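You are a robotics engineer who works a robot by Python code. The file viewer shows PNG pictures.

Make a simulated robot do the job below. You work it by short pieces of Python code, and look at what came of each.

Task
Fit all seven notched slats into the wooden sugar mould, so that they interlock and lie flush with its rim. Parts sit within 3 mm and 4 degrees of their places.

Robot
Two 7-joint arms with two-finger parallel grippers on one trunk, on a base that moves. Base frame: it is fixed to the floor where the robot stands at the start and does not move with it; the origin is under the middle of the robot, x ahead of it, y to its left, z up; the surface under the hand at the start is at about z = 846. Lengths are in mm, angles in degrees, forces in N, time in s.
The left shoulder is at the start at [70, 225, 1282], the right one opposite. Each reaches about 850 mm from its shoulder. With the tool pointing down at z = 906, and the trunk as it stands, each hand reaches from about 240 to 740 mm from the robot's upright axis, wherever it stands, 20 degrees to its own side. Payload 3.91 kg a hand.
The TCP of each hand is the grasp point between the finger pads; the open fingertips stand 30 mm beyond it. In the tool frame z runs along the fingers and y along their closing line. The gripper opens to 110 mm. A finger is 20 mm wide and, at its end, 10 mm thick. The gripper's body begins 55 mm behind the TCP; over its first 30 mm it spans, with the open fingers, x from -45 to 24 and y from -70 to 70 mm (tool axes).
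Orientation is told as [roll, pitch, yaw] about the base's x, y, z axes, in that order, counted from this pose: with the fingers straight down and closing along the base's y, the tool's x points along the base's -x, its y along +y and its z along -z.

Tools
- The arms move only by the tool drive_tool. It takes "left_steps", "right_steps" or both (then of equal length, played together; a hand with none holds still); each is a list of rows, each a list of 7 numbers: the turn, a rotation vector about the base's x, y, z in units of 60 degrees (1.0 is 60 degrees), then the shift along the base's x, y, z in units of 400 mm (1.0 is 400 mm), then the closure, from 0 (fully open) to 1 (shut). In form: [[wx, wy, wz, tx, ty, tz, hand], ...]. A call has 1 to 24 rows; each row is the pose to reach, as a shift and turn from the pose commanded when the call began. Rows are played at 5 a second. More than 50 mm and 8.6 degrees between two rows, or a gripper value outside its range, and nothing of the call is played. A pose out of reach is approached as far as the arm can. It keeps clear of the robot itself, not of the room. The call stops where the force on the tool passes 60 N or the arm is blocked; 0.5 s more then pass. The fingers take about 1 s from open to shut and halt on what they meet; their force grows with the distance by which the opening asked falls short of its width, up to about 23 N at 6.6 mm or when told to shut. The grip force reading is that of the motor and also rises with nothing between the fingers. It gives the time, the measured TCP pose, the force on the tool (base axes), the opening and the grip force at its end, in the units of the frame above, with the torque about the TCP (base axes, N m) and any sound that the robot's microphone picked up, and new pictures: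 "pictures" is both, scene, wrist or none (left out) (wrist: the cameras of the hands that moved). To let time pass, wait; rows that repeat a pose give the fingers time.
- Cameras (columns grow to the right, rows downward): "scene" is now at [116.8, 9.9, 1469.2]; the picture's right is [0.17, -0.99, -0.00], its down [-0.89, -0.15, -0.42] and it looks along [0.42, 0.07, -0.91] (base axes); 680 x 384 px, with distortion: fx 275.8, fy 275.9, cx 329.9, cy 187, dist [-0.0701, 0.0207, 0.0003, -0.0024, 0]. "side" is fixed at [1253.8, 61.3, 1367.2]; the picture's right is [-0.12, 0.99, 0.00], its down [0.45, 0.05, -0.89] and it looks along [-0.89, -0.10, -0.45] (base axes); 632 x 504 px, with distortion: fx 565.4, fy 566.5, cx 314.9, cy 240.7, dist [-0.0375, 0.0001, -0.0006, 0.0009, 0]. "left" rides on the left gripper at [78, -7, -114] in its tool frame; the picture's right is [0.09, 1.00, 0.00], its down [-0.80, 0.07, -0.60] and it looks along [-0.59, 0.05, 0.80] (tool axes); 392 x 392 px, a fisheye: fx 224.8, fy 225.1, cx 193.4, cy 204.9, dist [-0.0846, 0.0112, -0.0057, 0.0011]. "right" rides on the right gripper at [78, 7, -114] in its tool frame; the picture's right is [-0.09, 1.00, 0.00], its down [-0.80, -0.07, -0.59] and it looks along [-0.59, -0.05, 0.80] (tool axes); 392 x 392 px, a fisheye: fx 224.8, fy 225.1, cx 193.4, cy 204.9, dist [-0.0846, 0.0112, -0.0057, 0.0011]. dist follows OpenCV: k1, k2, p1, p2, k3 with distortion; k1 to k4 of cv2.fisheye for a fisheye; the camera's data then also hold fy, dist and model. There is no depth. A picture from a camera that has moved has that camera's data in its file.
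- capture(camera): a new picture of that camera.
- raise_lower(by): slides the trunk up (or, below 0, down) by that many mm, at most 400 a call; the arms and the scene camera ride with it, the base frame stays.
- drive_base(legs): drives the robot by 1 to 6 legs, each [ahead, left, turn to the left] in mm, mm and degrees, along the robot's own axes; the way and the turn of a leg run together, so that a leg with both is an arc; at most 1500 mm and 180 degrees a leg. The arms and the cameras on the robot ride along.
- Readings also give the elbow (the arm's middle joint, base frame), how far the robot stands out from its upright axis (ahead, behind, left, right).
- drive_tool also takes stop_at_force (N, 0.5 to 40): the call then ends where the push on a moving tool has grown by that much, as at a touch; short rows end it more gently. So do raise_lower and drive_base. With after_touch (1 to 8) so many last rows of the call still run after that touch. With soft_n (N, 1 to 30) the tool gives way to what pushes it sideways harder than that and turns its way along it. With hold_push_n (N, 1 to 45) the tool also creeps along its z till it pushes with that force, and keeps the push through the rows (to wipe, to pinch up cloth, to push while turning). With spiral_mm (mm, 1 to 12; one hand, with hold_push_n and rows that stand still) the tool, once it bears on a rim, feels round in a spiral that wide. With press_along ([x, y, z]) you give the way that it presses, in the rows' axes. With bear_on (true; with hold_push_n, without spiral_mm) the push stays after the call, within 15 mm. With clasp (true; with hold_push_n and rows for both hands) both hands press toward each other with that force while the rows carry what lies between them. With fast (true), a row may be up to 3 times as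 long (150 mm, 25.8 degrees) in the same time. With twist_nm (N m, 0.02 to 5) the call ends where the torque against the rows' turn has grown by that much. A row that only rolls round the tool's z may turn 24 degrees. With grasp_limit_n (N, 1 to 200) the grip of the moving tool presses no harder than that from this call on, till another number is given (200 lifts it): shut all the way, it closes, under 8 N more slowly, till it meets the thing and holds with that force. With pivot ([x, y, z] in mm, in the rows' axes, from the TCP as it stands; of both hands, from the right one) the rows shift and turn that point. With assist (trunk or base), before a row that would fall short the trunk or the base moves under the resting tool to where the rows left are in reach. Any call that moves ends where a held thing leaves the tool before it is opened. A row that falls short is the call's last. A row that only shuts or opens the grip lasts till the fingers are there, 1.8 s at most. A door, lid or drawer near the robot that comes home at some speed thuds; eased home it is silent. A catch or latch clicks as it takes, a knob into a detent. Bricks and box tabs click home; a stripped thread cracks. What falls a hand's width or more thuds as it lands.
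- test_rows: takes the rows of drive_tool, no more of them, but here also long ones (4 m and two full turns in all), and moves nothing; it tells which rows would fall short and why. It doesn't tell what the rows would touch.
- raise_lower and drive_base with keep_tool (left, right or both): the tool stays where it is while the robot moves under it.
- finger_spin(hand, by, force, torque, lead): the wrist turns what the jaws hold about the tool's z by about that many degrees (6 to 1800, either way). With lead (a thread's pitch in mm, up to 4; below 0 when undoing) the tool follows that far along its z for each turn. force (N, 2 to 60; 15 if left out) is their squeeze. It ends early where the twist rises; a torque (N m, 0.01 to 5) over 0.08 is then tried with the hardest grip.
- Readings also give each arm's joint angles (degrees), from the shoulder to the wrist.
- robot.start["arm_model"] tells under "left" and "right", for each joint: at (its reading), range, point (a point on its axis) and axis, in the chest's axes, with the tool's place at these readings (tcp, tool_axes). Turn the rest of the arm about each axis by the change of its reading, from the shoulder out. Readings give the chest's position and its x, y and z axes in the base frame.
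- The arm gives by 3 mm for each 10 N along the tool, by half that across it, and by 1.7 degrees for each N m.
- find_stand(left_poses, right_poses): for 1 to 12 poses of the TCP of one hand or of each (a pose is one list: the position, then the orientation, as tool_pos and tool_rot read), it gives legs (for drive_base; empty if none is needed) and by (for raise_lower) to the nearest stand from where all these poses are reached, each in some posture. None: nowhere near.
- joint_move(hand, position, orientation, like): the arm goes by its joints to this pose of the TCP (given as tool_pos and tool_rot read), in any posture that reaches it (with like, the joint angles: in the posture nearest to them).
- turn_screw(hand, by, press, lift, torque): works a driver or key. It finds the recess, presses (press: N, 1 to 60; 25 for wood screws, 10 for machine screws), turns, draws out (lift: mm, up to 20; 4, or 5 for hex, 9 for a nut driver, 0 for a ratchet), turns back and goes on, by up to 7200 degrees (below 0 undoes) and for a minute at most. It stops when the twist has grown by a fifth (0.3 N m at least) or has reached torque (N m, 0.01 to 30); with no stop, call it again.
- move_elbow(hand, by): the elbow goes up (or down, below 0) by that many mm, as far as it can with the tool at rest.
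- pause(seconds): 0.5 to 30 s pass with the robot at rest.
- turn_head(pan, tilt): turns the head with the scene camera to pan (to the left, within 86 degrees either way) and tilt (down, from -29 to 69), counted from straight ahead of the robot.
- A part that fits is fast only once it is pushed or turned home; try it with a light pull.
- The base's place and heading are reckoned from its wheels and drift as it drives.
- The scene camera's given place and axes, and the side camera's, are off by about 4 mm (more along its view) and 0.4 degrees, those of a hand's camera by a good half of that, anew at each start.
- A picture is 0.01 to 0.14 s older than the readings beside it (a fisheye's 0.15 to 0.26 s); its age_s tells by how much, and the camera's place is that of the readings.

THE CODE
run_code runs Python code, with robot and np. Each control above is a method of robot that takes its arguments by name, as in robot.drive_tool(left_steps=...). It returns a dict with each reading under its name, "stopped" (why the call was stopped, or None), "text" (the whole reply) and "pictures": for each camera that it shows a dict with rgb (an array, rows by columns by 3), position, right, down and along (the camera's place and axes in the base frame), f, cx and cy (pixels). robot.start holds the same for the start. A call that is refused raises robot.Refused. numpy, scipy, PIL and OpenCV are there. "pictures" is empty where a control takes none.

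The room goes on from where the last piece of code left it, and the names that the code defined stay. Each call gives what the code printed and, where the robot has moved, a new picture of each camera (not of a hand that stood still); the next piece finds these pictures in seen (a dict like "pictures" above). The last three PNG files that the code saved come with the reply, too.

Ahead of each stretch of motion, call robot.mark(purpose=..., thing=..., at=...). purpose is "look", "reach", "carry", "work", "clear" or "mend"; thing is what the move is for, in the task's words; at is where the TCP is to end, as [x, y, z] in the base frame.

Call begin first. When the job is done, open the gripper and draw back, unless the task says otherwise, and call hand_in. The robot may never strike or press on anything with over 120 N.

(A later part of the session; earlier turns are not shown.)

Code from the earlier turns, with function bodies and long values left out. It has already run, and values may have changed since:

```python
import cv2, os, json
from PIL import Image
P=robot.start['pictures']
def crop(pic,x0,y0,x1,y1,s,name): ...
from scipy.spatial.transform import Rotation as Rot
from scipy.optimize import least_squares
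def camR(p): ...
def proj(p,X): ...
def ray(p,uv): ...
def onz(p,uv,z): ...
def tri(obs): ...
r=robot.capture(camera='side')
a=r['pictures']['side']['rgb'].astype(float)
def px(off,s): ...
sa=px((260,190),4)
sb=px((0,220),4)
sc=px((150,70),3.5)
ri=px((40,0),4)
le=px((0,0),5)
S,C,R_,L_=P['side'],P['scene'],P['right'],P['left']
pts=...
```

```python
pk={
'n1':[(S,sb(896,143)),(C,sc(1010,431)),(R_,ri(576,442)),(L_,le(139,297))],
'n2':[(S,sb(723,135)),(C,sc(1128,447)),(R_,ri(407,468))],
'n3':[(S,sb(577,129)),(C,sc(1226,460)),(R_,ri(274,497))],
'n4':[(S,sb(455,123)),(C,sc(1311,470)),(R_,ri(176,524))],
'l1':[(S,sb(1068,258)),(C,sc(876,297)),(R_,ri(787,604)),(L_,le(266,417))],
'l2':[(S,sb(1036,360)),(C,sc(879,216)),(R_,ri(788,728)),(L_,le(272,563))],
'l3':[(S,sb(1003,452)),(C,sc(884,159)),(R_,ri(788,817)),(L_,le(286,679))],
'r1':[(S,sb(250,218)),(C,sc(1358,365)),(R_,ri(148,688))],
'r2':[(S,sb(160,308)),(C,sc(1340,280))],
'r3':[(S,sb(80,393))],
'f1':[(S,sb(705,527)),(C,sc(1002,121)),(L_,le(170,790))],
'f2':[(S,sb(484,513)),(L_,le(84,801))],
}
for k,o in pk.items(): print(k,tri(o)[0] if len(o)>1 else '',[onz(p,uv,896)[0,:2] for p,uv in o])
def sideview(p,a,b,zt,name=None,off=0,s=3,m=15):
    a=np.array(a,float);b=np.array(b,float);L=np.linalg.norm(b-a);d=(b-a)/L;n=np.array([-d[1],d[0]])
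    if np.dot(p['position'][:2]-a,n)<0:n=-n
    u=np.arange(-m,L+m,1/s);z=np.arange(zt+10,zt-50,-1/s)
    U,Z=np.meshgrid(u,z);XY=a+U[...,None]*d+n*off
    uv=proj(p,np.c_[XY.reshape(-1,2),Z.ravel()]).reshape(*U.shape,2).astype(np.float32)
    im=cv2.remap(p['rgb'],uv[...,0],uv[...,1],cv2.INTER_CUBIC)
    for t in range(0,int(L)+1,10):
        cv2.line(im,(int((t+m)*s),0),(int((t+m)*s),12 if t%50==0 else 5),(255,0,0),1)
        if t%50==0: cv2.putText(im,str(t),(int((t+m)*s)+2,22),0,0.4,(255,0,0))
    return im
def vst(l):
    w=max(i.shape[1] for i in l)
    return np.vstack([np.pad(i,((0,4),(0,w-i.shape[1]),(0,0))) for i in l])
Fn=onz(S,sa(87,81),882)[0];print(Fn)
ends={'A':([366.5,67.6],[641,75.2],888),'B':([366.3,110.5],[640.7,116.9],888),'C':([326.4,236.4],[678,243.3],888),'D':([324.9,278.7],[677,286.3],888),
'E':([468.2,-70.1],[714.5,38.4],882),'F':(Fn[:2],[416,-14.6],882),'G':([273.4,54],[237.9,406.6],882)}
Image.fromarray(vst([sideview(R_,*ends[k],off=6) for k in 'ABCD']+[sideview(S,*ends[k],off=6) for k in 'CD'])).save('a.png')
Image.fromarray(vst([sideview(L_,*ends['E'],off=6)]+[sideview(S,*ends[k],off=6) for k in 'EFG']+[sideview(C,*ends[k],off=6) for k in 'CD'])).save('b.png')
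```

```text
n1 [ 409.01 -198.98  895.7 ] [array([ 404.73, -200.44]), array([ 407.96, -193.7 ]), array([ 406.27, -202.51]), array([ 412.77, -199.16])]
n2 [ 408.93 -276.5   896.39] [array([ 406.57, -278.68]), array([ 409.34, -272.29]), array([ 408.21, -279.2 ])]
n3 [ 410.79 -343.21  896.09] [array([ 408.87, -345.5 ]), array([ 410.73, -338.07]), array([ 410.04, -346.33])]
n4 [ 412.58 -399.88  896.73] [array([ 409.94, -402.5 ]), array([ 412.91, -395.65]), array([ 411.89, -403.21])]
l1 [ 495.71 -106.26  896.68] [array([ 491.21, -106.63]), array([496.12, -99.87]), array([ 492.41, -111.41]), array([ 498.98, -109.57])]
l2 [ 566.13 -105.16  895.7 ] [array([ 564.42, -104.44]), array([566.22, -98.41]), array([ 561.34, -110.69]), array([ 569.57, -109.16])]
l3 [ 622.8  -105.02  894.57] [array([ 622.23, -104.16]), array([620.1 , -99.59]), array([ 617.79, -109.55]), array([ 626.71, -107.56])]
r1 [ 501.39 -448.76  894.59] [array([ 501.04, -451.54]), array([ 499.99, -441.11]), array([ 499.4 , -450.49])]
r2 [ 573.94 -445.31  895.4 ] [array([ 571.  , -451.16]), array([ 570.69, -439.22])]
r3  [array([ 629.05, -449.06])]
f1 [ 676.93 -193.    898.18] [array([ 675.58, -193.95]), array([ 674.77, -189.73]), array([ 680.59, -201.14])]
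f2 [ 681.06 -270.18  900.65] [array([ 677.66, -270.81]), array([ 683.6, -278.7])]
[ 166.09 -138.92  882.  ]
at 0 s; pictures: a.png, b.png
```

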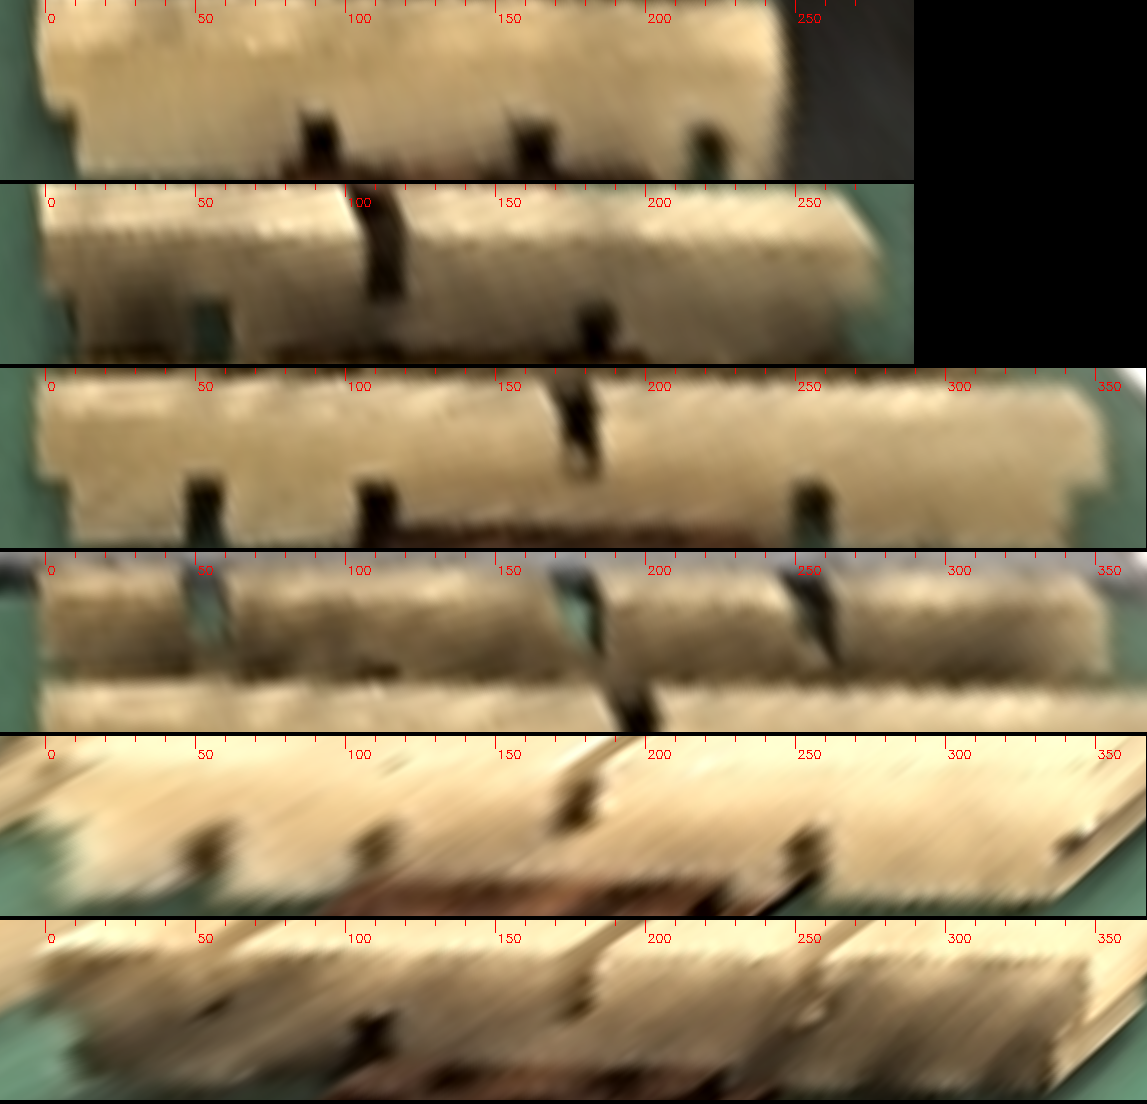

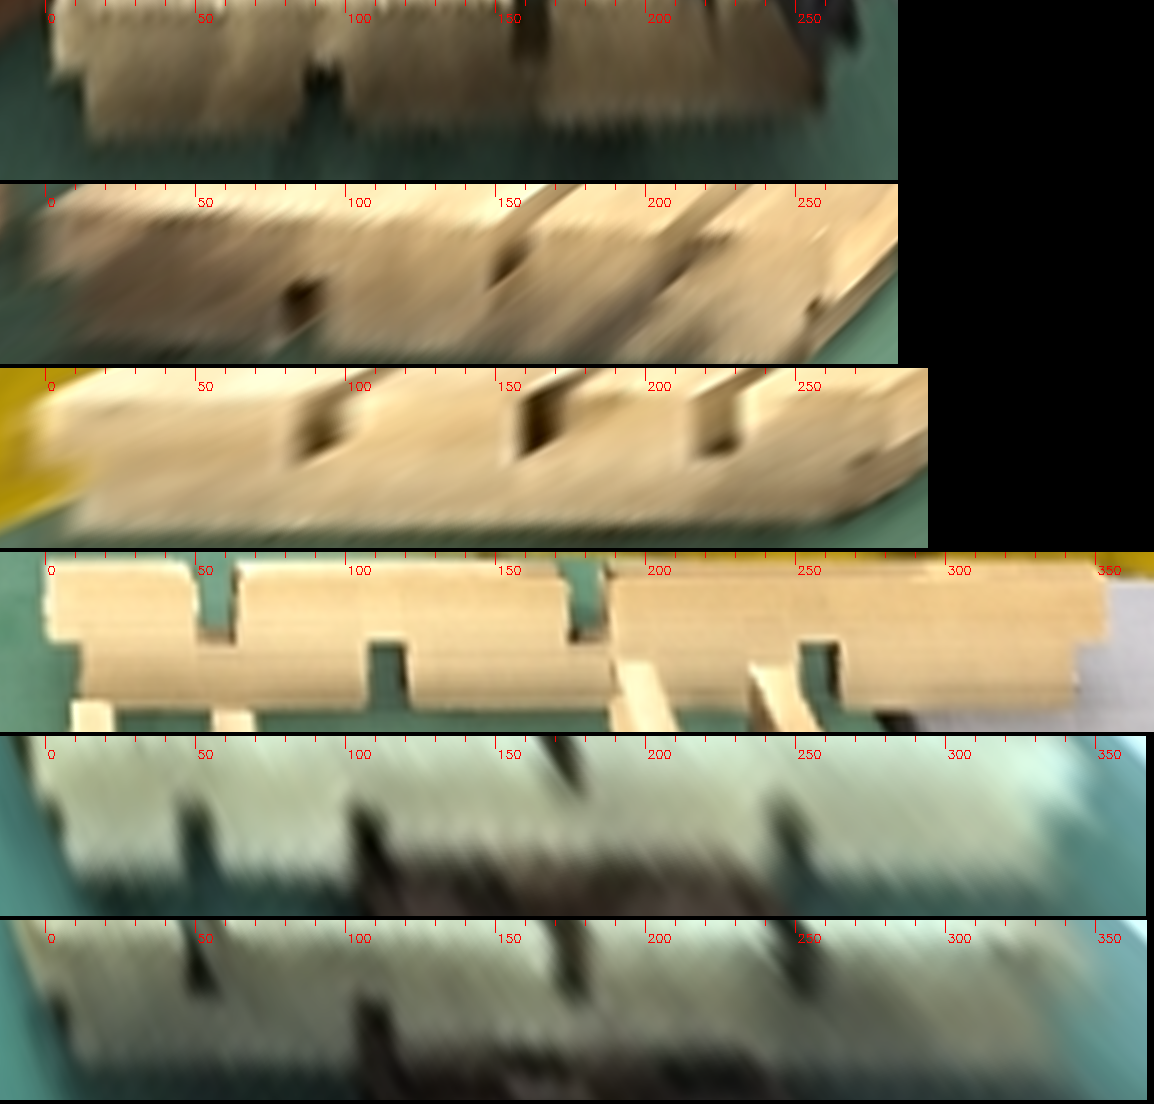

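```python
lib=r'''
import numpy as np, cv2
from scipy.ndimage import map_coordinates, gaussian_filter
from scipy.spatial import cKDTree
# slat local frame: x along (same sense as mould axis), y across, z=0 at top
PAT={'A':'DDD','B':'DUD','E':'DUU','F':'UUU','C':'DDUD','D':'UDUU','G':'UDUD'}
PLACE={'F':'n3','D':'l1','E':'n1','G':'l3','B':'n4','C':'l2','A':'n2'}
def slat_geo(k,q):
    pat=PAT[k]
    if len(pat)==3: L=q['Ls'];ns=[q['l1'],q['l2'],q['l3']]
    else: L=q['Ll'];ns=[q['n4'],q['n3'],q['n2'],q['n1']]
    H=q['H'];h=H/2;t=q['t']/2;e=q['e'];w=q['w']/2;c=q['c'];cd=q['cd']
    top=[(-L/2,0)]
    for s,p in zip(ns,pat):
        if p=='U': top+=[(s-w-c,0),(s-w,-4),(s-w,-h),(s+w,-h),(s+w,-4),(s+w+c,0)]
    top+=[(L/2,0),(L/2,-h),(L/2-e,-h),(L/2-e,-H)]
    for s,p in list(zip(ns,pat))[::-1]:
        if p=='D': top+=[(s+w+cd,-H),(s+w,-H+4),(s+w,-h),(s-w,-h),(s-w,-H+4),(s-w-cd,-H)]
    top+=[(-L/2+e,-H),(-L/2+e,-h),(-L/2,-h)]
    E=[]
    for i,a in enumerate(top):
        b=top[(i+1)%len(top)]
        E+=[[(a[0],-t,a[1]),(b[0],-t,b[1])],[(a[0],t,a[1]),(b[0],t,b[1])]]
        if a[1] not in(-4,-H+4): E+=[[(a[0],-t,a[1]),(a[0],t,a[1])]]
    B=[]
    for kind,z0,z1,x0,x1 in(('U',-h,0,-L/2,L/2),('D',-H,-h,-L/2+e,L/2-e)):
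        xs=[x0]
        for s,p in zip(ns,pat):
            if p==kind: xs+=[s-w,s+w]
        xs+=[x1]
        for i in range(0,len(xs),2): B.append([(xs[i],-t,z0),(xs[i+1],t,z1)])
    xs=[-L/2+e]+[v for s in ns for v in(s-w,s+w)]+[L/2-e]
    for i in range(0,len(xs),2): B.append([(xs[i],-t,-H),(xs[i+1],t,0)])
    return np.array(E,float),np.array(B,float)
def mould_geo(q):
    a=q['Wx']/2;b=q['Wy']/2;W=q['wall'];pw=q['pw']/2;pd=q['pd'];h=q['H']/2;D=q['H'];Ho=q['Ho'];pc=q['pc']
    ls=[q['l1'],q['l2'],q['l3']];ns=[q['n4'],q['n3'],q['n2'],q['n1']]
    E=[];B=[]
    for ax,(r,o,ps) in enumerate(((a,b,ns),(b,a,ls))):
        for sg in(-1,1):
            f=(lambda d,s,z:(sg*d,s,z)) if ax==0 else (lambda d,s,z:(s,sg*d,z))
            E.append([f(r+W,-o-W,0),f(r+W,o+W,0)])
            E.append([f(r+W,-o-W,-Ho),f(r+W,o+W,-Ho)])
            if ax==0:
                for s2 in(-1,1): E.append([f(r+W,s2*(o+W),0),f(r+W,s2*(o+W),-Ho)])
            xs=[-o]+[v for s in ps for v in(s-pw-pc,s+pw+pc)]+[o]
            for i in range(0,len(xs),2): E.append([f(r,xs[i],0),f(r,xs[i+1],0)])
            xs=[-o-W]+[v for s in ps for v in(s-pw,s+pw)]+[o+W]
            for i in range(0,len(xs),2): B.append([f(r,xs[i],-Ho),f(r+W,xs[i+1],0)])
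            for s in ps:
                E.append([f(r+pd,s-pw,0),f(r+pd,s+pw,0)])
                E.append([f(r,s-pw,-h),f(r,s+pw,-h)])
                for s2 in(-1,1):
                    E.append([f(r,s+s2*(pw+pc),0),f(r+pd,s+s2*(pw+pc),0)])
                    E.append([f(r,s+s2*pw,-4),f(r,s+s2*pw,-h)])
            B.append([f(r+pd,-o-W,-Ho),f(r+W,o+W,0)]);B.append([f(r,-o-W,-Ho),f(r+W,o+W,-h)])
    B.append([(-a-W,-b-W,-Ho),(a+W,b+W,-D)])
    B=np.array(B,float);B=np.stack([B.min(1),B.max(1)],1)
    return np.array(E,float),B
def geo(k,q): return mould_geo(q) if k=='M' else slat_geo(k,q)
R0=np.diag([-1.,1,-1])
def eul(r): return Rot.from_euler('xyz',r,degrees=True).as_matrix()
def pose_of(tag,q,v):
    # tag: name of pose params; '@' -> seated in the mould whose tag follows; 'h..' -> in hand
    if tag[0]=='@':
        k=tag[1];R,t=pose_of(tag[2:],q,v);pl=PLACE[k]
        if pl[0]=='n': return R@eul([0,0,q.get('s'+k+'.a',0)]),t+R@np.array([q.get('s'+k+'.x',0),q[pl]+q.get('s'+k+'.y',0),q.get('s'+k+'.z',0)])
        return R@eul([0,0,90+q.get('s'+k+'.a',0)]),t+R@np.array([q[pl]+q.get('s'+k+'.x',0),q.get('s'+k+'.y',0),q.get('s'+k+'.z',0)])
    z=q[tag+'.z'] if tag+'.z' in q else q[ZREF[tag]]
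    R=eul([q.get(tag+'.r',0),q.get(tag+'.p',0),q[tag+'.a']]);t=np.array([q[tag+'.x'],q[tag+'.y'],z])
    if tag[0]=='h':
        Rh=v['Rh'];return Rh@R,v['th']+Rh@t
    return R,t
def cam_of(v,q):
    p=dict(v['pic']);R=camR(p);pos=p['position']
    for c in (v['cam'],v.get('id')):
        if c and c+'.tx' in q:
            pos=pos+R.T@np.array([q[c+'.tx'],q[c+'.ty'],q[c+'.tz']])
            R=Rot.from_rotvec(np.radians([q[c+'.rx'],q[c+'.ry'],q[c+'.rz']])).as_matrix()@R
    fr=v.get('frame')
    if fr:
        Rf=eul([0,0,q[fr+'.a']]);pos=Rf@pos+np.array([q[fr+'.x'],q[fr+'.y'],0]);R=R@Rf.T
    p['position']=pos;p['right'],p['down'],p['along']=R
    return p
def occl(o,X,R,t,B,sh=0.25):
    ol=(o-t)@R;Xl=(X-t)@R;d=Xl-ol;d=np.where(np.abs(d)<1e-9,1e-9,d)
    t0=((B[:,0]+sh)[None]-ol)/d[:,None];t1=((B[:,1]-sh)[None]-ol)/d[:,None]
    tn=np.minimum(t0,t1).max(2);tf=np.maximum(t0,t1).min(2)
    return ((tn<tf)&(tn<1)&(tf>0)).any(1)
def hand_boxes(wd):
    h=wd/2;B=[]
    for s in(-1,1):
        B+=[[(-13,s*(h-1),-10),(13,s*(h+17),33)],[(-18,s*(h-1),-60),(18,s*(h+28),-5)]]
    B+=[[(-48,-80,-90),(27,80,-52)]]
    B=np.array(B,float);return np.stack([B.min(1),B.max(1)],1)
def samples(v,q,step=2.5):
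    p=cam_of(v,q);Hh,Ww=p['rgb'].shape[:2];out=[]
    G={k:(geo(k,q),pose_of(tag,q,v)) for k,tag in v['objs'].items()}
    for k,((E,B),(R,t)) in G.items():
        W=E@R.T+t;ei=[];fr=[]
        ss=np.linspace(0,1,9)
        uv=proj(p,(W[:,:1]+(W[:,1:]-W[:,:1])*ss[None,:,None]).reshape(-1,3)).reshape(len(W),9,2)
        cl=np.c_[np.zeros(len(W)),np.cumsum(np.linalg.norm(np.diff(uv,axis=1),axis=2),1)]
        for i in range(len(W)):
            l=cl[i,-1]
            if l<3 or l>3000: continue
            n=max(1,int((l-3)/step));s=l/2+(np.arange(n)-(n-1)/2)*step
            ei+=[i]*n;fr+=list(np.interp(s,cl[i],ss))
        if not ei: continue
        ei=np.array(ei);fr=np.array(fr);dd=W[ei,1]-W[ei,0];X=W[ei,0]+dd*fr[:,None]
        uv=proj(p,X);tg=proj(p,X+dd/np.linalg.norm(dd,axis=1)[:,None]*.1)-uv;tg/=np.linalg.norm(tg,axis=1)[:,None]+1e-12
        cz=(X-p['position'])@p['along']/np.linalg.norm(X-p['position'],axis=1)
        ok=(uv[:,0]>3)&(uv[:,0]<Ww-4)&(uv[:,1]>3)&(uv[:,1]<Hh-4)&(cz>0.4)
        if p['model']=='fisheye': ok&=(np.hypot(uv[:,0]-p['cx'],uv[:,1]-p['cy'])<212)&(uv[:,1]<236)
        if 'maskfn' in v: ok&=v['maskfn'](uv)
        for k2,((E2,B2),(R2,t2)) in G.items(): ok&=~occl(p['position'],X,R2,t2,B2)
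        for (Rh,th,wd) in v.get('hands',[]): ok&=~occl(p['position'],X,Rh@R0,th,hand_boxes(wd),0)
        out.append(dict(k=k,ei=ei[ok],fr=fr[ok],uv=uv[ok],n=np.c_[-tg[ok,1],tg[ok,0]]))
    return out
def measure(v,q,rng=3.,thr=5.,sep=2.2,use=None):
    S=samples(v,q);im=v['pic']['rgb'].astype(float)
    if 'sm' not in v: v['sm']=gaussian_filter(im,(0.5,0.5,0))
    im=v['sm']
    alluv=np.vstack([s['uv'] for s in S]);alln=np.vstack([s['n'] for s in S]);ids=np.concatenate([s['ei']+1000*i for i,s in enumerate(S)])
    T=cKDTree(alluv);out=[]
    o=np.arange(-rng-1,rng+1.01,.25)
    for i,s in enumerate(S):
        if len(s['uv'])==0 or (use and s['k'] not in use) or s['k'] in v.get('skip',''): continue
        uv,n=s['uv'],s['n'];tg=np.c_[n[:,1],-n[:,0]]
        lo=np.full(len(uv),-rng);hi=np.full(len(uv),rng);ok=np.ones(len(uv),bool)
        for j,nb in enumerate(T.query_ball_point(uv,2*rng+1)):
            nb=np.array(nb);nb=nb[(ids[nb]!=s['ei'][j]+1000*i)&(np.abs(alln[nb]@n[j])>.8)]
            if len(nb):
                d=alluv[nb]-uv[j];dn=(d@n[j])[np.abs(d@tg[j])<1.6]
                if len(dn):
                    if np.abs(dn).min()<sep: ok[j]=False
                    if (dn>0).any(): hi[j]=min(hi[j],dn[dn>0].min()/2)
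                    if (dn<0).any(): lo[j]=max(lo[j],dn[dn<0].max()/2)
        pr=0
        for a in(-.8,0,.8):
            c=uv[:,None]+n[:,None]*o[None,:,None]+tg[:,None]*a
            pr=pr+np.stack([map_coordinates(im[...,ch],[c[...,1],c[...,0]],order=1,mode='nearest') for ch in range(3)],-1)/3
        g=np.linalg.norm(pr[:,4:]-pr[:,:-4],axis=2);og=o[2:-2]
        pk=np.zeros_like(g,bool);pk[:,1:-1]=(g[:,1:-1]>=g[:,:-2])&(g[:,1:-1]>g[:,2:])
        sc_=g*pk*(og[None]>=lo[:,None])*(og[None]<=hi[:,None])*np.exp(-.5*(og/rng)**2)
        j=sc_.argmax(1);ar=np.arange(len(j));ok&=(sc_[ar,j]>thr);j=np.clip(j,1,g.shape[1]-2)
        den=g[ar,j-1]-2*g[ar,j]+g[ar,j+1];d=og[j]+.25*np.clip(.5*(g[ar,j-1]-g[ar,j+1])/np.where(np.abs(den)<1e-9,-1,den),-1,1)
        if ok.any(): out.append(dict(k=s['k'],ei=s['ei'][ok],fr=s['fr'][ok],n=n[ok],m=(uv+n*d[:,None])[ok],w=np.clip(g[ar,j][ok]/25,.2,1)))
    return out
def resid(V,Ms,q):
    r=[];G={}
    for v,M in zip(V,Ms):
        p=cam_of(v,q);XX=[]
        if not M: continue
        for s in M:
            k=s['k']
            if k not in G: G[k]=geo(k,q)[0]
            E=G[k];R,t=pose_of(v['objs'][k],q,v)
            XX.append((E[s['ei'],0]+(E[s['ei'],1]-E[s['ei'],0])*s['fr'][:,None])@R.T+t)
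        r.append(((proj(p,np.vstack(XX))-np.vstack([s['m'] for s in M]))*np.vstack([s['n'] for s in M])).sum(1)*np.concatenate([s['w'] for s in M])*v.get('wt',1))
    return np.concatenate(r)
def fit(V,q,free,rngs=(3,2,1.5),use=None,verbose=True,sig=1.0):
    # free: name -> (prior mean or None, sigma)
    q=dict(q);names=list(free);mu=np.array([q[n] if free[n][0] is None else free[n][0] for n in names]);sg=np.array([free[n][1] for n in names],float)
    for rng in rngs:
        Ms=[measure(v,q,rng,use=use) for v in V]
        x=np.array([q[n] for n in names],float)
        f=lambda x:resid(V,Ms,{**q,**dict(zip(names,x))})
        r=f(x);J=np.stack([(f(x+np.eye(len(x))[i]*.01)-r)/.01 for i in range(len(x))],1)
        dx=np.zeros(len(x))
        for it in range(8):
            rr=r+J@dx;w=1/(1+(rr/(0.25*rng if it else rng))**2)/sig**2
            A=J.T@(J*w[:,None])+np.diag(1/sg**2)
            dx=-np.linalg.solve(A,J.T@(w*r)+(x-mu)/sg**2)
        q.update(zip(names,x+dx))
    sd=np.sqrt(np.diag(np.linalg.inv(A)))
    if verbose:
        print('n',len(r),'med res %.2f'%np.median(np.abs(r+J@dx)))
        print('  '.join('%s=%.2f(%.2f)'%(n,q[n],s) for n,s in zip(names,sd) if verbose is True or any(n.startswith(a) for a in verbose)))
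    return q
def overlay(v,q,name,box=None,s=4,only=None):
    im=v['pic']['rgb'];x0,y0,x1,y1=box or (0,0,im.shape[1],im.shape[0] if im.shape[0]!=392 else 250)
    c=cv2.resize(im[y0:y1,x0:x1],None,fx=s,fy=s,interpolation=cv2.INTER_CUBIC)
    for sm in samples(v,q,step=1.2):
        if only and sm['k'] not in only: continue
        for u in sm['uv']:
            cv2.circle(c,(int(round(((u[0]-x0+.5)*s-.5))),int(round(((u[1]-y0+.5)*s-.5)))),1,(0,255,255) if sm['k']=='M' else (255,0,0),-1)
    if name: Image.fromarray(c).save(name)
    return c
def mkview(pic,cam,rd,objs,**kw):
    hands=[(eul(rd[h+'_tool_rot']),np.array(rd[h+'_tool_pos'],float),rd[h+'_width']) for h in('left','right')]
    v=dict(pic=pic,cam=cam,objs=dict(objs),hands=hands,**kw)
    h=kw.get('hand','right');v['Rh'],v['th'],_=hands[0 if h=='left' else 1]
    return v
def camfree(c,st,sr): return {c+'.'+a:(0,st if a[0]=='t' else sr) for a in('tx','ty','tz','rx','ry','rz')}
'''
open('lib.py','w').write(lib);exec(lib)
q=dict(Ls=274,Ll=353,H=45,t=12,e=11,w=13.5,c=1.5,cd=0,l1=-45.5,l2=25.5,l3=83,n4=-122.5,n3=-65.5,n2=1.5,n1=79,Wx=253,Wy=332,wall=21,pw=13.5,pd=11,pc=1,Ho=55,zt=884,zr=889)
q.update({'M0.x':544,'M0.y':-276,'M0.z':896,'M0.a':1.2})
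ZREF={}
for k,(a,b,z) in ends.items():
    a=np.array(a,float);b=np.array(b,float)
    if k=='B':a,b=b,a
    d=(b-a)/np.linalg.norm(b-a);c=(a+b)/2 if k!='F' else b-137*d
    q.update({k+'0.x':c[0],k+'0.y':c[1],k+'0.a':np.degrees(np.arctan2(d[1],d[0]))});ZREF[k+'0']='zr' if k in 'ABCD' else 'zt'
for c in('scene','side','left','right'): q.update({n:0. for n in camfree(c,1,1)})
objs0={k:k+'0' for k in 'MABCDEFG'}
V0={c:mkview(P[c],c,robot.start,objs0) for c in P}
V0['scene']['maskfn']=lambda uv: uv[:,1]<np.interp(uv[:,0],[0,80,170,300,400,560,680],[260,236,229,238,254,294,342])
# first: point-based adjustment of cameras and poses
cn={id(S):'side',id(C):'scene',id(R_):'right',id(L_):'left'}
def mp(name,q):
    a=q['Wx']/2;b=q['Wy']/2;W=q['wall']
    M={'near+y':(-a-W,b+W,0),'far+y':(a+W,b+W,0),'near-y':(-a-W,-b-W,0),'far+y bot':(a+W,b+W,-q['Ho']),'in near+y':(-a,b,0),'in near-y':(-a,-b,0),'in far+y':(a,b,0),'in far-y':(a,-b,0)}
    for i in '1234': M['n'+i]=(-a-5.5,q['n'+i],0);M['f'+i]=(a+5.5,q['n'+i],0)
    for i in '123': M['l'+i]=(q['l'+i],b+5.5,0);M['r'+i]=(q['l'+i],-b-5.5,0)
    if name in M: R,t=pose_of('M0',q,None);return R@np.array(M[name])+t
    k=name[0];L=q['Ls'] if len(PAT[k])==3 else q['Ll'];s=-1 if name[2:] in('near','-y') else 1
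    if k=='B':s=-s
    R,t=pose_of(k+'0',q,None);return R@np.array([s*L/2,0,0])+t
free={n:(None,5) for n in q if '.' not in n or n[1]=='0'}
CF={**camfree('scene',4,.35),**camfree('side',4,.35),**camfree('left',2,.2),**camfree('right',2,.2)}
free.update(CF)
names=list(free);x0=np.array([q[n] for n in names],float);sg=np.array([free[n][1] for n in names])
def f(x):
    qq={**q,**dict(zip(names,x))};cams={c:cam_of(V0[c],qq) for c in V0}
    return np.concatenate([(proj(cams[cn[id(p)]],mp(n,qq))[0]-uv)/.6 for n,o in {**pts,**pk}.items() for p,uv in o]+[(x-x0)/sg])
s=least_squares(f,x0,loss='soft_l1');q1={**q,**dict(zip(names,s.x))}
print(np.sqrt(np.mean(s.fun**2)),{n:round(float(q1[n]),2) for n in names})
```

```text
0.8570272773412445 {'Ls': 272.84, 'Ll': 352.08, 'H': 45.0, 't': 12.0, 'e': 11.0, 'w': 13.5, 'c': 1.5, 'cd': 0.0, 'l1': -45.31, 'l2': 25.16, 'l3': 81.94, 'n4': -121.75, 'n3': -64.3, 'n2': 3.43, 'n1': 81.3, 'Wx': 254.32, 'Wy': 333.44, 'wall': 20.66, 'pw': 13.5, 'pd': 11.0, 'pc': 1.0, 'Ho': 56.92, 'zt': 881.89, 'zr': 887.31, 'M0.x': 544.81, 'M0.y': -278.21, 'M0.z': 894.82, 'M0.a': 1.07, 'A0.x': 503.69, 'A0.y': 70.96, 'A0.a': 1.15, 'B0.x': 503.16, 'B0.y': 113.35, 'B0.a': -179.0, 'C0.x': 501.3, 'C0.y': 238.92, 'C0.a': 1.01, 'D0.x': 500.25, 'D0.y': 281.39, 'D0.a': 1.06, 'E0.x': 593.48, 'E0.y': -16.54, 'E0.a': 23.08, 'F0.x': 294.05, 'F0.y': -75.22, 'F0.a': 26.55, 'G0.x': 256.26, 'G0.y': 229.72, 'G0.a': 95.82, 'scene.tx': 0.78, 'scene.ty': 0.22, 'scene.tz': -3.55, 'scene.rx': 0.03, 'scene.ry': -0.22, 'scene.rz': -0.03, 'side.tx': 0.47, 'side.ty': -1.05, 'side.tz': 0.66, 'side.rx': 0.18, 'side.ry': 0.07, 'side.rz': 0.09, 'left.tx': -0.53, 'left.ty': -2.6, 'left.tz': 2.94, 'left.rx': -0.3, 'left.ry': -0.12, 'left.rz': -0.04, 'right.tx': 2.85, 'right.ty': 2.84, 'right.tz':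 -2.87, 'right.rx': 0.07, 'right.ry': -0.05, 'right.rz': -0.11}
at 0 s; pictures: none, as the robot has not moved
```

```python
import time;t0=time.time()
free={n:(None,3) for n in q if '.' not in n or n[1]=='0'};free.update(CF)
q2=fit(list(V0.values()),q1,free,rngs=(2.5,2,1.5,1.5))
print(time.time()-t0)
overlay(V0['side'],q2,'a.png',(0,200,580,430),3);overlay(V0['right'],q2,'b.png');overlay(V0['left'],q2,'c.png',(0,0,280,190),5)
```

```text
n 4213 med res 0.16
Ls=273.37(1.02)  Ll=352.33(1.16)  H=43.27(0.31)  t=12.39(0.11)  e=11.50(0.58)  w=13.23(0.71)  c=0.67(0.54)  cd=-0.10(1.54)  l1=-46.15(0.63)  l2=24.20(0.57)  l3=81.49(0.61)  n4=-120.28(0.57)  n3=-63.49(0.56)  n2=4.08(0.49)  n1=80.45(0.51)  Wx=253.82(0.73)  Wy=332.92(0.86)  wall=22.14(0.20)  pw=13.07(0.73)  pd=12.77(0.44)  pc=1.01(0.53)  Ho=55.00(0.34)  zt=882.53(1.27)  zr=888.29(1.26)  M0.x=545.52(1.06)  M0.y=-279.34(1.15)  M0.z=894.65(1.25)  M0.a=0.97(0.11)  A0.x=504.10(1.08)  A0.y=71.34(0.86)  A0.a=0.95(0.15)  B0.x=503.46(1.08)  B0.y=113.45(0.86)  B0.a=-179.06(0.14)  C0.x=501.34(1.06)  C0.y=239.55(0.97)  C0.a=1.01(0.12)  D0.x=500.79(1.05)  D0.y=281.53(1.02)  D0.a=1.03(0.12)  E0.x=594.45(1.02)  E0.y=-16.87(0.91)  E0.a=22.94(0.14)  F0.x=294.20(1.07)  F0.y=-76.39(0.97)  F0.a=27.12(0.15)  G0.x=256.46(1.08)  G0.y=230.63(1.11)  G0.a=95.91(0.16)  scene.tx=4.92(1.42)  scene.ty=1.10(1.71)  scene.tz=-3.79(1.46)  scene.rx=-0.04(0.13)  scene.ry=0.05(0.09)  scene.rz=-0.09(0.10)  side.tx=-2.44(1.77)  side.ty=-0.48(1.40)  side.tz=-0.14(2.03)  side.rx=0.13(0.06)  side.ry=-0.12(0.10)  side.rz=0.14(0.06)  left.tx=0.65(1.17)  left.ty=-2.69(1.24)  left.tz=1.89(1.17)  left.rx=-0.12(0.13)  left.ry=-0.08(0.12)  left.rz=0.03(0.11)  right.tx=1.57(1.11)  right.ty=0.85(1.20)  right.tz=-1.38(1.14)  right.rx=0.15(0.13)  right.ry=-0.13(0.09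)  right.rz=-0.13(0.10)
2.0857796669006348
at 0 s; pictures: a.png, b.png, c.png
```

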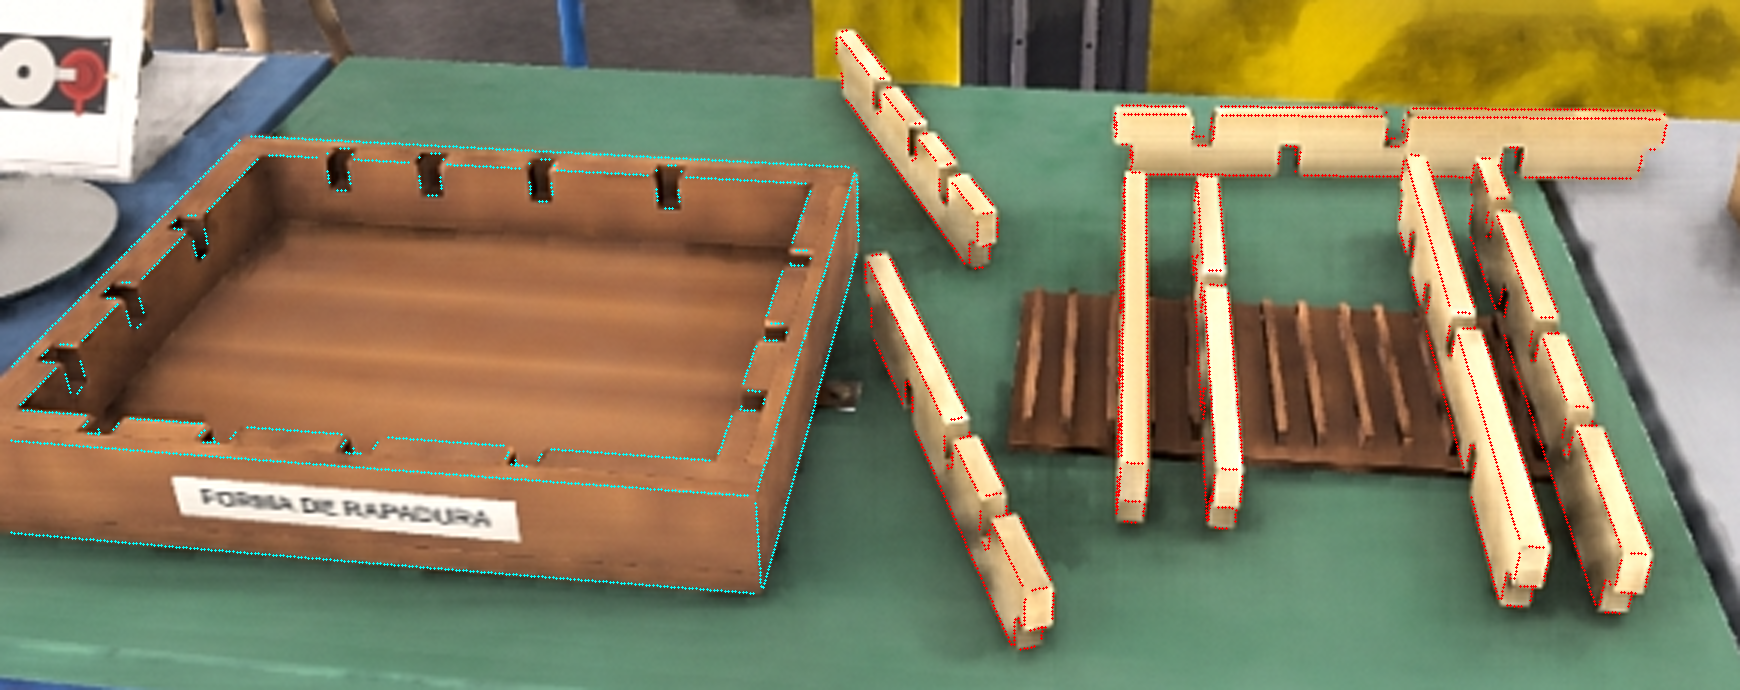

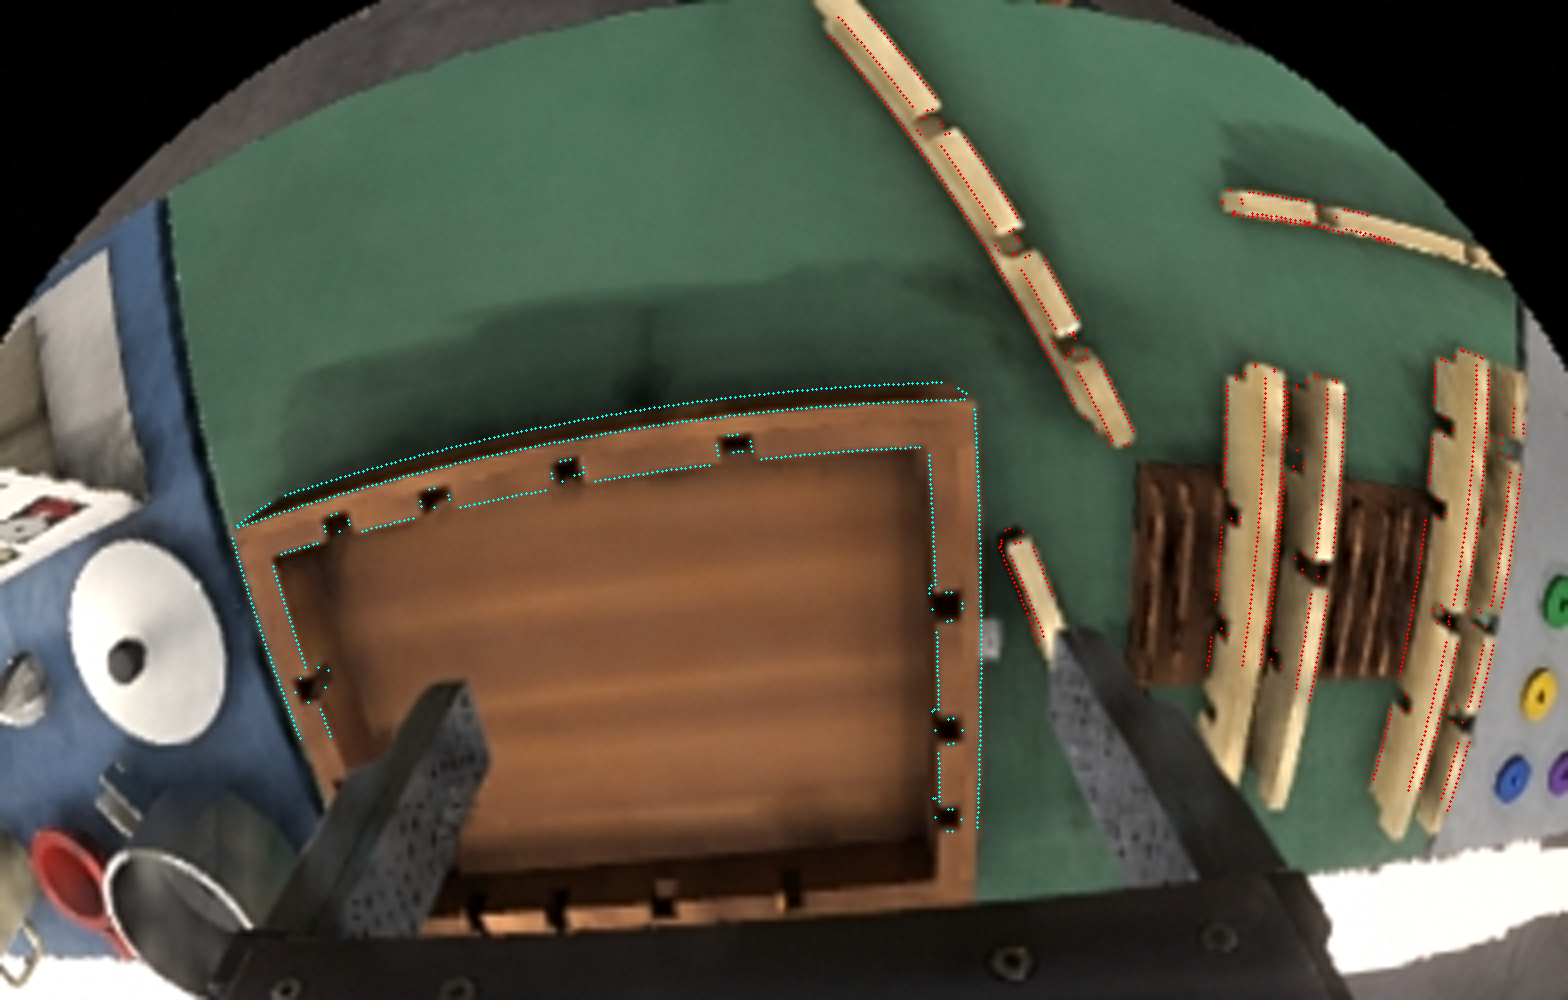

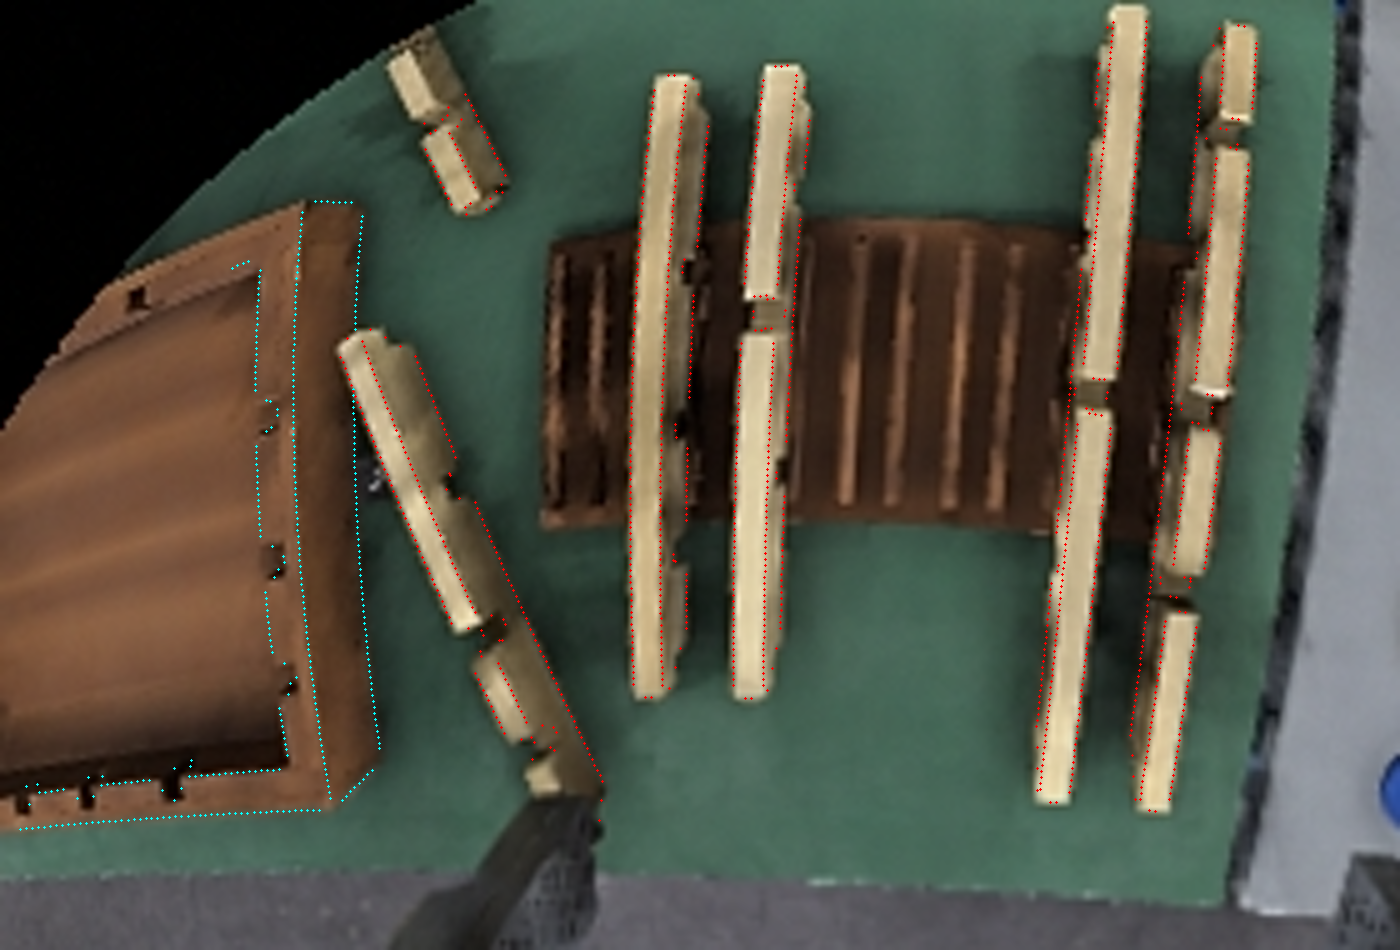

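```python
q=q2
print('table near edge',onz(cam_of(V0['side'],q),[[115,219],[370,229],[560,239]],840))
def pp(k,flip=0):
    R,t=pose_of(k+'0',q,None);R2,t2=pose_of('@'+k+'M0',q,None)
    a=q[k+'0.a']+flip;a2=np.degrees(np.arctan2(R2[1,0],R2[0,0]))+flip
    w=lambda a:(a+180)%360-180
    return [list(t+[0,0,3])+[0,0,w(a)],list(t2+[0,0,3])+[0,0,w(a2)]]
poses=[[float(x) for x in p] for k in 'FDEGBC' for p in pp(k)]
print(np.array(poses))
r=robot.find_stand(right_poses=poses);print(r['text'])
r=robot.find_stand(left_poses=poses);print(r['text'])
hi=[p[:2]+[p[2]+80]+p[3:] for p in poses]
r=robot.find_stand(right_poses=hi);print(r['text'])
r=robot.test_rows(right_steps=[[0,0,27/60,(294-403)/400,(-76+186)/400,(886-1170)/400,.6]]);print(r)
```

```text
table near edge [[ 173.09 -515.55  840.  ]
 [ 154.59   50.71  840.  ]
 [ 153.71  446.9   840.  ]]
[[ 294.2   -76.39  885.53    0.      0.     27.12]
 [ 546.6  -342.82  897.65    0.      0.      0.97]
 [ 500.79  281.53  891.29    0.      0.      1.03]
 [ 499.38 -280.12  897.65    0.      0.     90.97]
 [ 594.45  -16.87  885.53    0.      0.     22.94]
 [ 544.16 -198.89  897.65    0.      0.      0.97]
 [ 256.46  230.63  885.53    0.      0.     95.91]
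 [ 627.   -277.96  897.65    0.      0.     90.97]
 [ 503.46  113.45  891.29    0.      0.   -179.06]
 [ 547.56 -399.6   897.65    0.      0.      0.97]
 [ 501.34  239.55  891.29    0.      0.      1.01]
 [ 569.72 -278.93  897.65    0.      0.     90.97]]
legs: [[0.0, 0.0, 30.0]]
by: 0.0
legs: [[0.0, -225.0, 0.0], [0.0, 0.0, -30.0]]
by: 0.0
legs: [[75.0, 0.0, 0.0], [0.0, 0.0, 30.0]]
by: 100.0
{'stopped': None, 'text': 'right hand would fall short: row 1 (row 1: joint 1, 2 at its end (1 is at the shoulder); short by 118.0 mm and 10.0 degrees; another posture of the arm reaches the last pose; with assist the robot looks for a place from which the rows are in reach)', 'right hand would fall short': 'row 1 (row 1: joint 1, 2 at its end (1 is at the shoulder); short by 118.0 mm and 10.0 degrees; another posture of the arm reaches the last pose; with assist the robot looks for a place from which the rows are in reach)', 'pictures': {}}
at 0 s; pictures: scene, side
```

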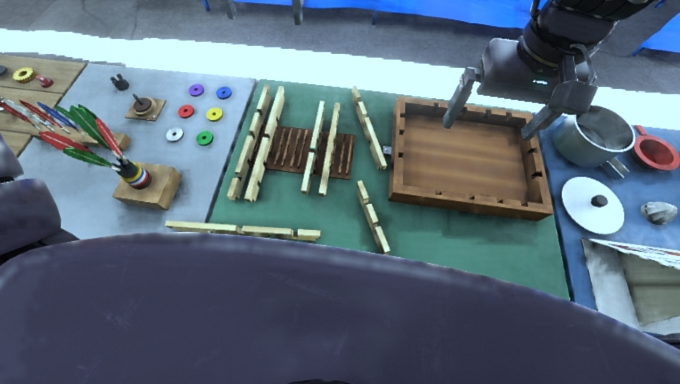

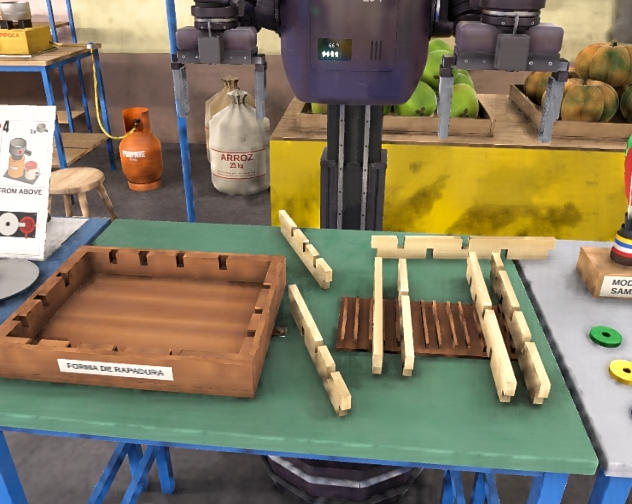

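```python
AM=robot.start['arm_model']
def rv(a,th):
    K=np.array([[0,-a[2],a[1]],[a[2],0,-a[0]],[-a[1],a[0],0]]);return np.eye(3)+np.sin(th)*K+(1-np.cos(th))*K@K
AMn={h:{k:np.array(v,float) for k,v in AM[h].items()} for h in AM}
for h in AMn: AMn[h]['axis']/=np.linalg.norm(AMn[h]['axis'],axis=1)[:,None]
def fk(h,j):
    m=AMn[h];R=np.eye(3);t=np.zeros(3);ps=[];ax=[]
    for i in range(7):
        p=m['point'][i];a=m['axis'][i];ps.append(R@p+t);ax.append(R@a)
        Ri=rv(a,np.radians(j[i]-m['at'][i]));t=t+R@(p-Ri@p);R=R@Ri
    return R@m['tcp']+t,R@m['tool_axes'].T,np.array(ps),np.array(ax)
def ik(h,pos,Rt,j0,it=60,ns=0.15):
    m=AMn[h];lo,hi=m['range'].T;j=np.array(j0,float);mid=(lo+hi)/2;hw=(hi-lo)/2
    for i in range(it):
        p,R,ps,ax=fk(h,j);e=np.r_[(pos-p)/300,Rot.from_matrix(Rt@R.T).as_rotvec()]
        J=np.vstack([np.cross(ax,p-ps).T/300,ax.T]);Ji=J.T@np.linalg.inv(J@J.T+1e-3*np.eye(6))
        g=-((j-mid)/hw)**5*(ns if i<it-8 else 0)
        d=Ji@e+(np.eye(7)-Ji@J)@g;d*=min(1,.3/(np.abs(d).max()+1e-9))
        j=np.clip(j+np.degrees(d),lo,hi)
    return j,np.linalg.norm(e[:3])*300+np.linalg.norm(e[3:])*100,np.minimum(j-lo,hi-j).min(),ps
def tochest(pose,base=(0,0,0),dz=0):
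    Rb=eul([0,0,base[2]]);c=np.array([base[0],base[1],1281+dz])+Rb@[5,0,0]
    return Rb.T@(np.array(pose[:3])-c),Rb.T@eul(pose[3:])@R0
rng_=np.random.default_rng(0)
for h,base in(('right',(0,150,0)),('right',(0,0,30)),('left',(0,-300,0))):
    print(h,base)
    sols=[]
    for i in range(40):
        lo,hi=AMn[h]['range'].T
        j,e,mg,ps=ik(h,*tochest([500,0,950,0,0,45],base),rng_.uniform(lo,hi),it=120)
        if e<1 and not any(np.abs(j-s).max()<25 for s in sols): sols.append(j);print(j.round(),round(mg),ps[3].round())
# chest outline from side camera
sd=cam_of(V0['side'],q)
for uv in([335,50],[300,103],[410,103],[283,50],[432,50]):
    r=ray(sd,uv)[0];print([ (sd['position']+r*(x-sd['position'][0])/r[0]).round() for x in(100,200)])
```

```text
right (0, 150, 0)
[  97.   31. -112.   92.  -71.    5.  105.] 13 [ 329. -365.   24.]
right (0, 0, 30)
[  95.   55. -109.  109.  -75.   -2.  128.] 9 [ 251. -461.   10.]
[-59. 138.  34. 112. -51.  10. 137.] 7 [ 270. -416.  108.]
left (0, -300, 0)
[ 87.  53. -99.  90. -79.  -1. 172.] 0 [260. 453. -11.]
[array([ 100.,  -36., 1199.]), array([ 200.,  -28., 1214.])]
[array([ 100., -107., 1092.]), array([ 200.,  -92., 1116.])]
[array([ 100.,  117., 1099.]), array([ 200.,  112., 1123.])]
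[array([ 100., -140., 1197.]), array([ 200., -123., 1212.])]
[array([ 100.,  152., 1203.]), array([ 200.,  144., 1217.])]
at 0 s; pictures: none, as the robot has not moved
```

```python
def evalstand(h,base,dz,flip={},verbose=False):
    j=np.array([95,45,-110,100,-72,0,110.]);worst=99;out=[]
    for k in 'FDEGBCA':
        for p in pp(k,flip.get(k,0)):
            mm=99
            for up in(0,75):
                p2=list(p);p2[2]+=up;j0=np.array([85,45,-100,100,-65,0,np.clip(110-(p[5]+20)%360+20+base[2],-160,160)])
                j,e,mg,ps=ik(h,*tochest(p2,base,dz),j0,it=50,ns=.3)
                m=mg if e<1 else -e;mm=min(mm,m)
                if verbose: print(k,np.round(p2),j.round(),round(m),ps[3].round())
            out.append(round(mm))
    return out
for base in((0,150,0),(0,200,0),(0,250,0),(0,0,30),(0,100,15),(0,150,15),(0,75,25),(-40,150,10)):
    for dz in(0,-60):
        o=evalstand('right',base,dz);print(base,dz,min(o),o)
```

```text
(0, 150, 0) 0 0 [5, 6, 0, 6, 10, 8, 14, 8, 15, 6, 4, 8, 9, 7]
(0, 150, 0) -60 0 [0, 2, 2, 2, 9, 5, 14, 6, 15, 1, 4, 4, 9, 3]
(0, 200, 0) 0 -55 [3, 6, 4, 6, 10, 7, 16, -55, 15, -13, 6, 7, 9, 6]
(0, 200, 0) -60 -54 [-23, 1, 5, 1, 9, 4, 18, -54, 14, -35, 6, 3, 9, 2]
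(0, 250, 0) 0 -133 [4, 2, 6, 5, 10, 7, 14, -133, 14, -124, 8, 7, 9, 6]
(0, 250, 0) -60 -194 [-44, 0, 7, 0, 8, 3, 10, -165, 13, -194, 8, 2, 8, 1]
(0, 0, 30) 0 -59 [-59, 19, 0, 23, 8, 1, 14, 2, 14, 23, -1, 5, -6, 9]
(0, 0, 30) -60 -105 [-105, 18, 0, 22, 5, -62, 15, -51, 12, 23, -10, -12, -11, 10]
(0, 100, 15) 0 -32 [-32, 2, 2, 2, 10, 4, 15, 6, 14, 2, 4, 4, 7, 2]
(0, 100, 15) -60 -80 [-80, -43, 3, -62, 8, -11, 17, 0, 14, -43, 1, -17, 4, -32]
(0, 150, 15) 0 -36 [-36, 2, 4, 2, 9, 3, 16, 5, 13, 2, 3, 3, 8, 2]
(0, 150, 15) -60 -96 [-96, -44, 0, -60, 6, -26, 17, -2, 12, -35, 0, -24, 6, -42]
(0, 75, 25) 0 -78 [-78, 12, 0, 21, 8, 2, 15, 2, 13, 13, -3, 3, 2, 6]
(0, 75, 25) -60 -137 [-137, 12, -4, 20, 5, -62, 17, -36, 11, 14, -7, -58, -1, 8]
(-40, 150, 10) 0 2 [3, 5, 3, 4, 9, 6, 16, 2, 14, 6, 5, 6, 8, 5]
(-40, 150, 10) -60 -29 [-29, -3, 3, -14, 7, 2, 18, 3, 13, 0, 5, 1, 7, 0]
at 0 s; pictures: none, as the robot has not moved
```

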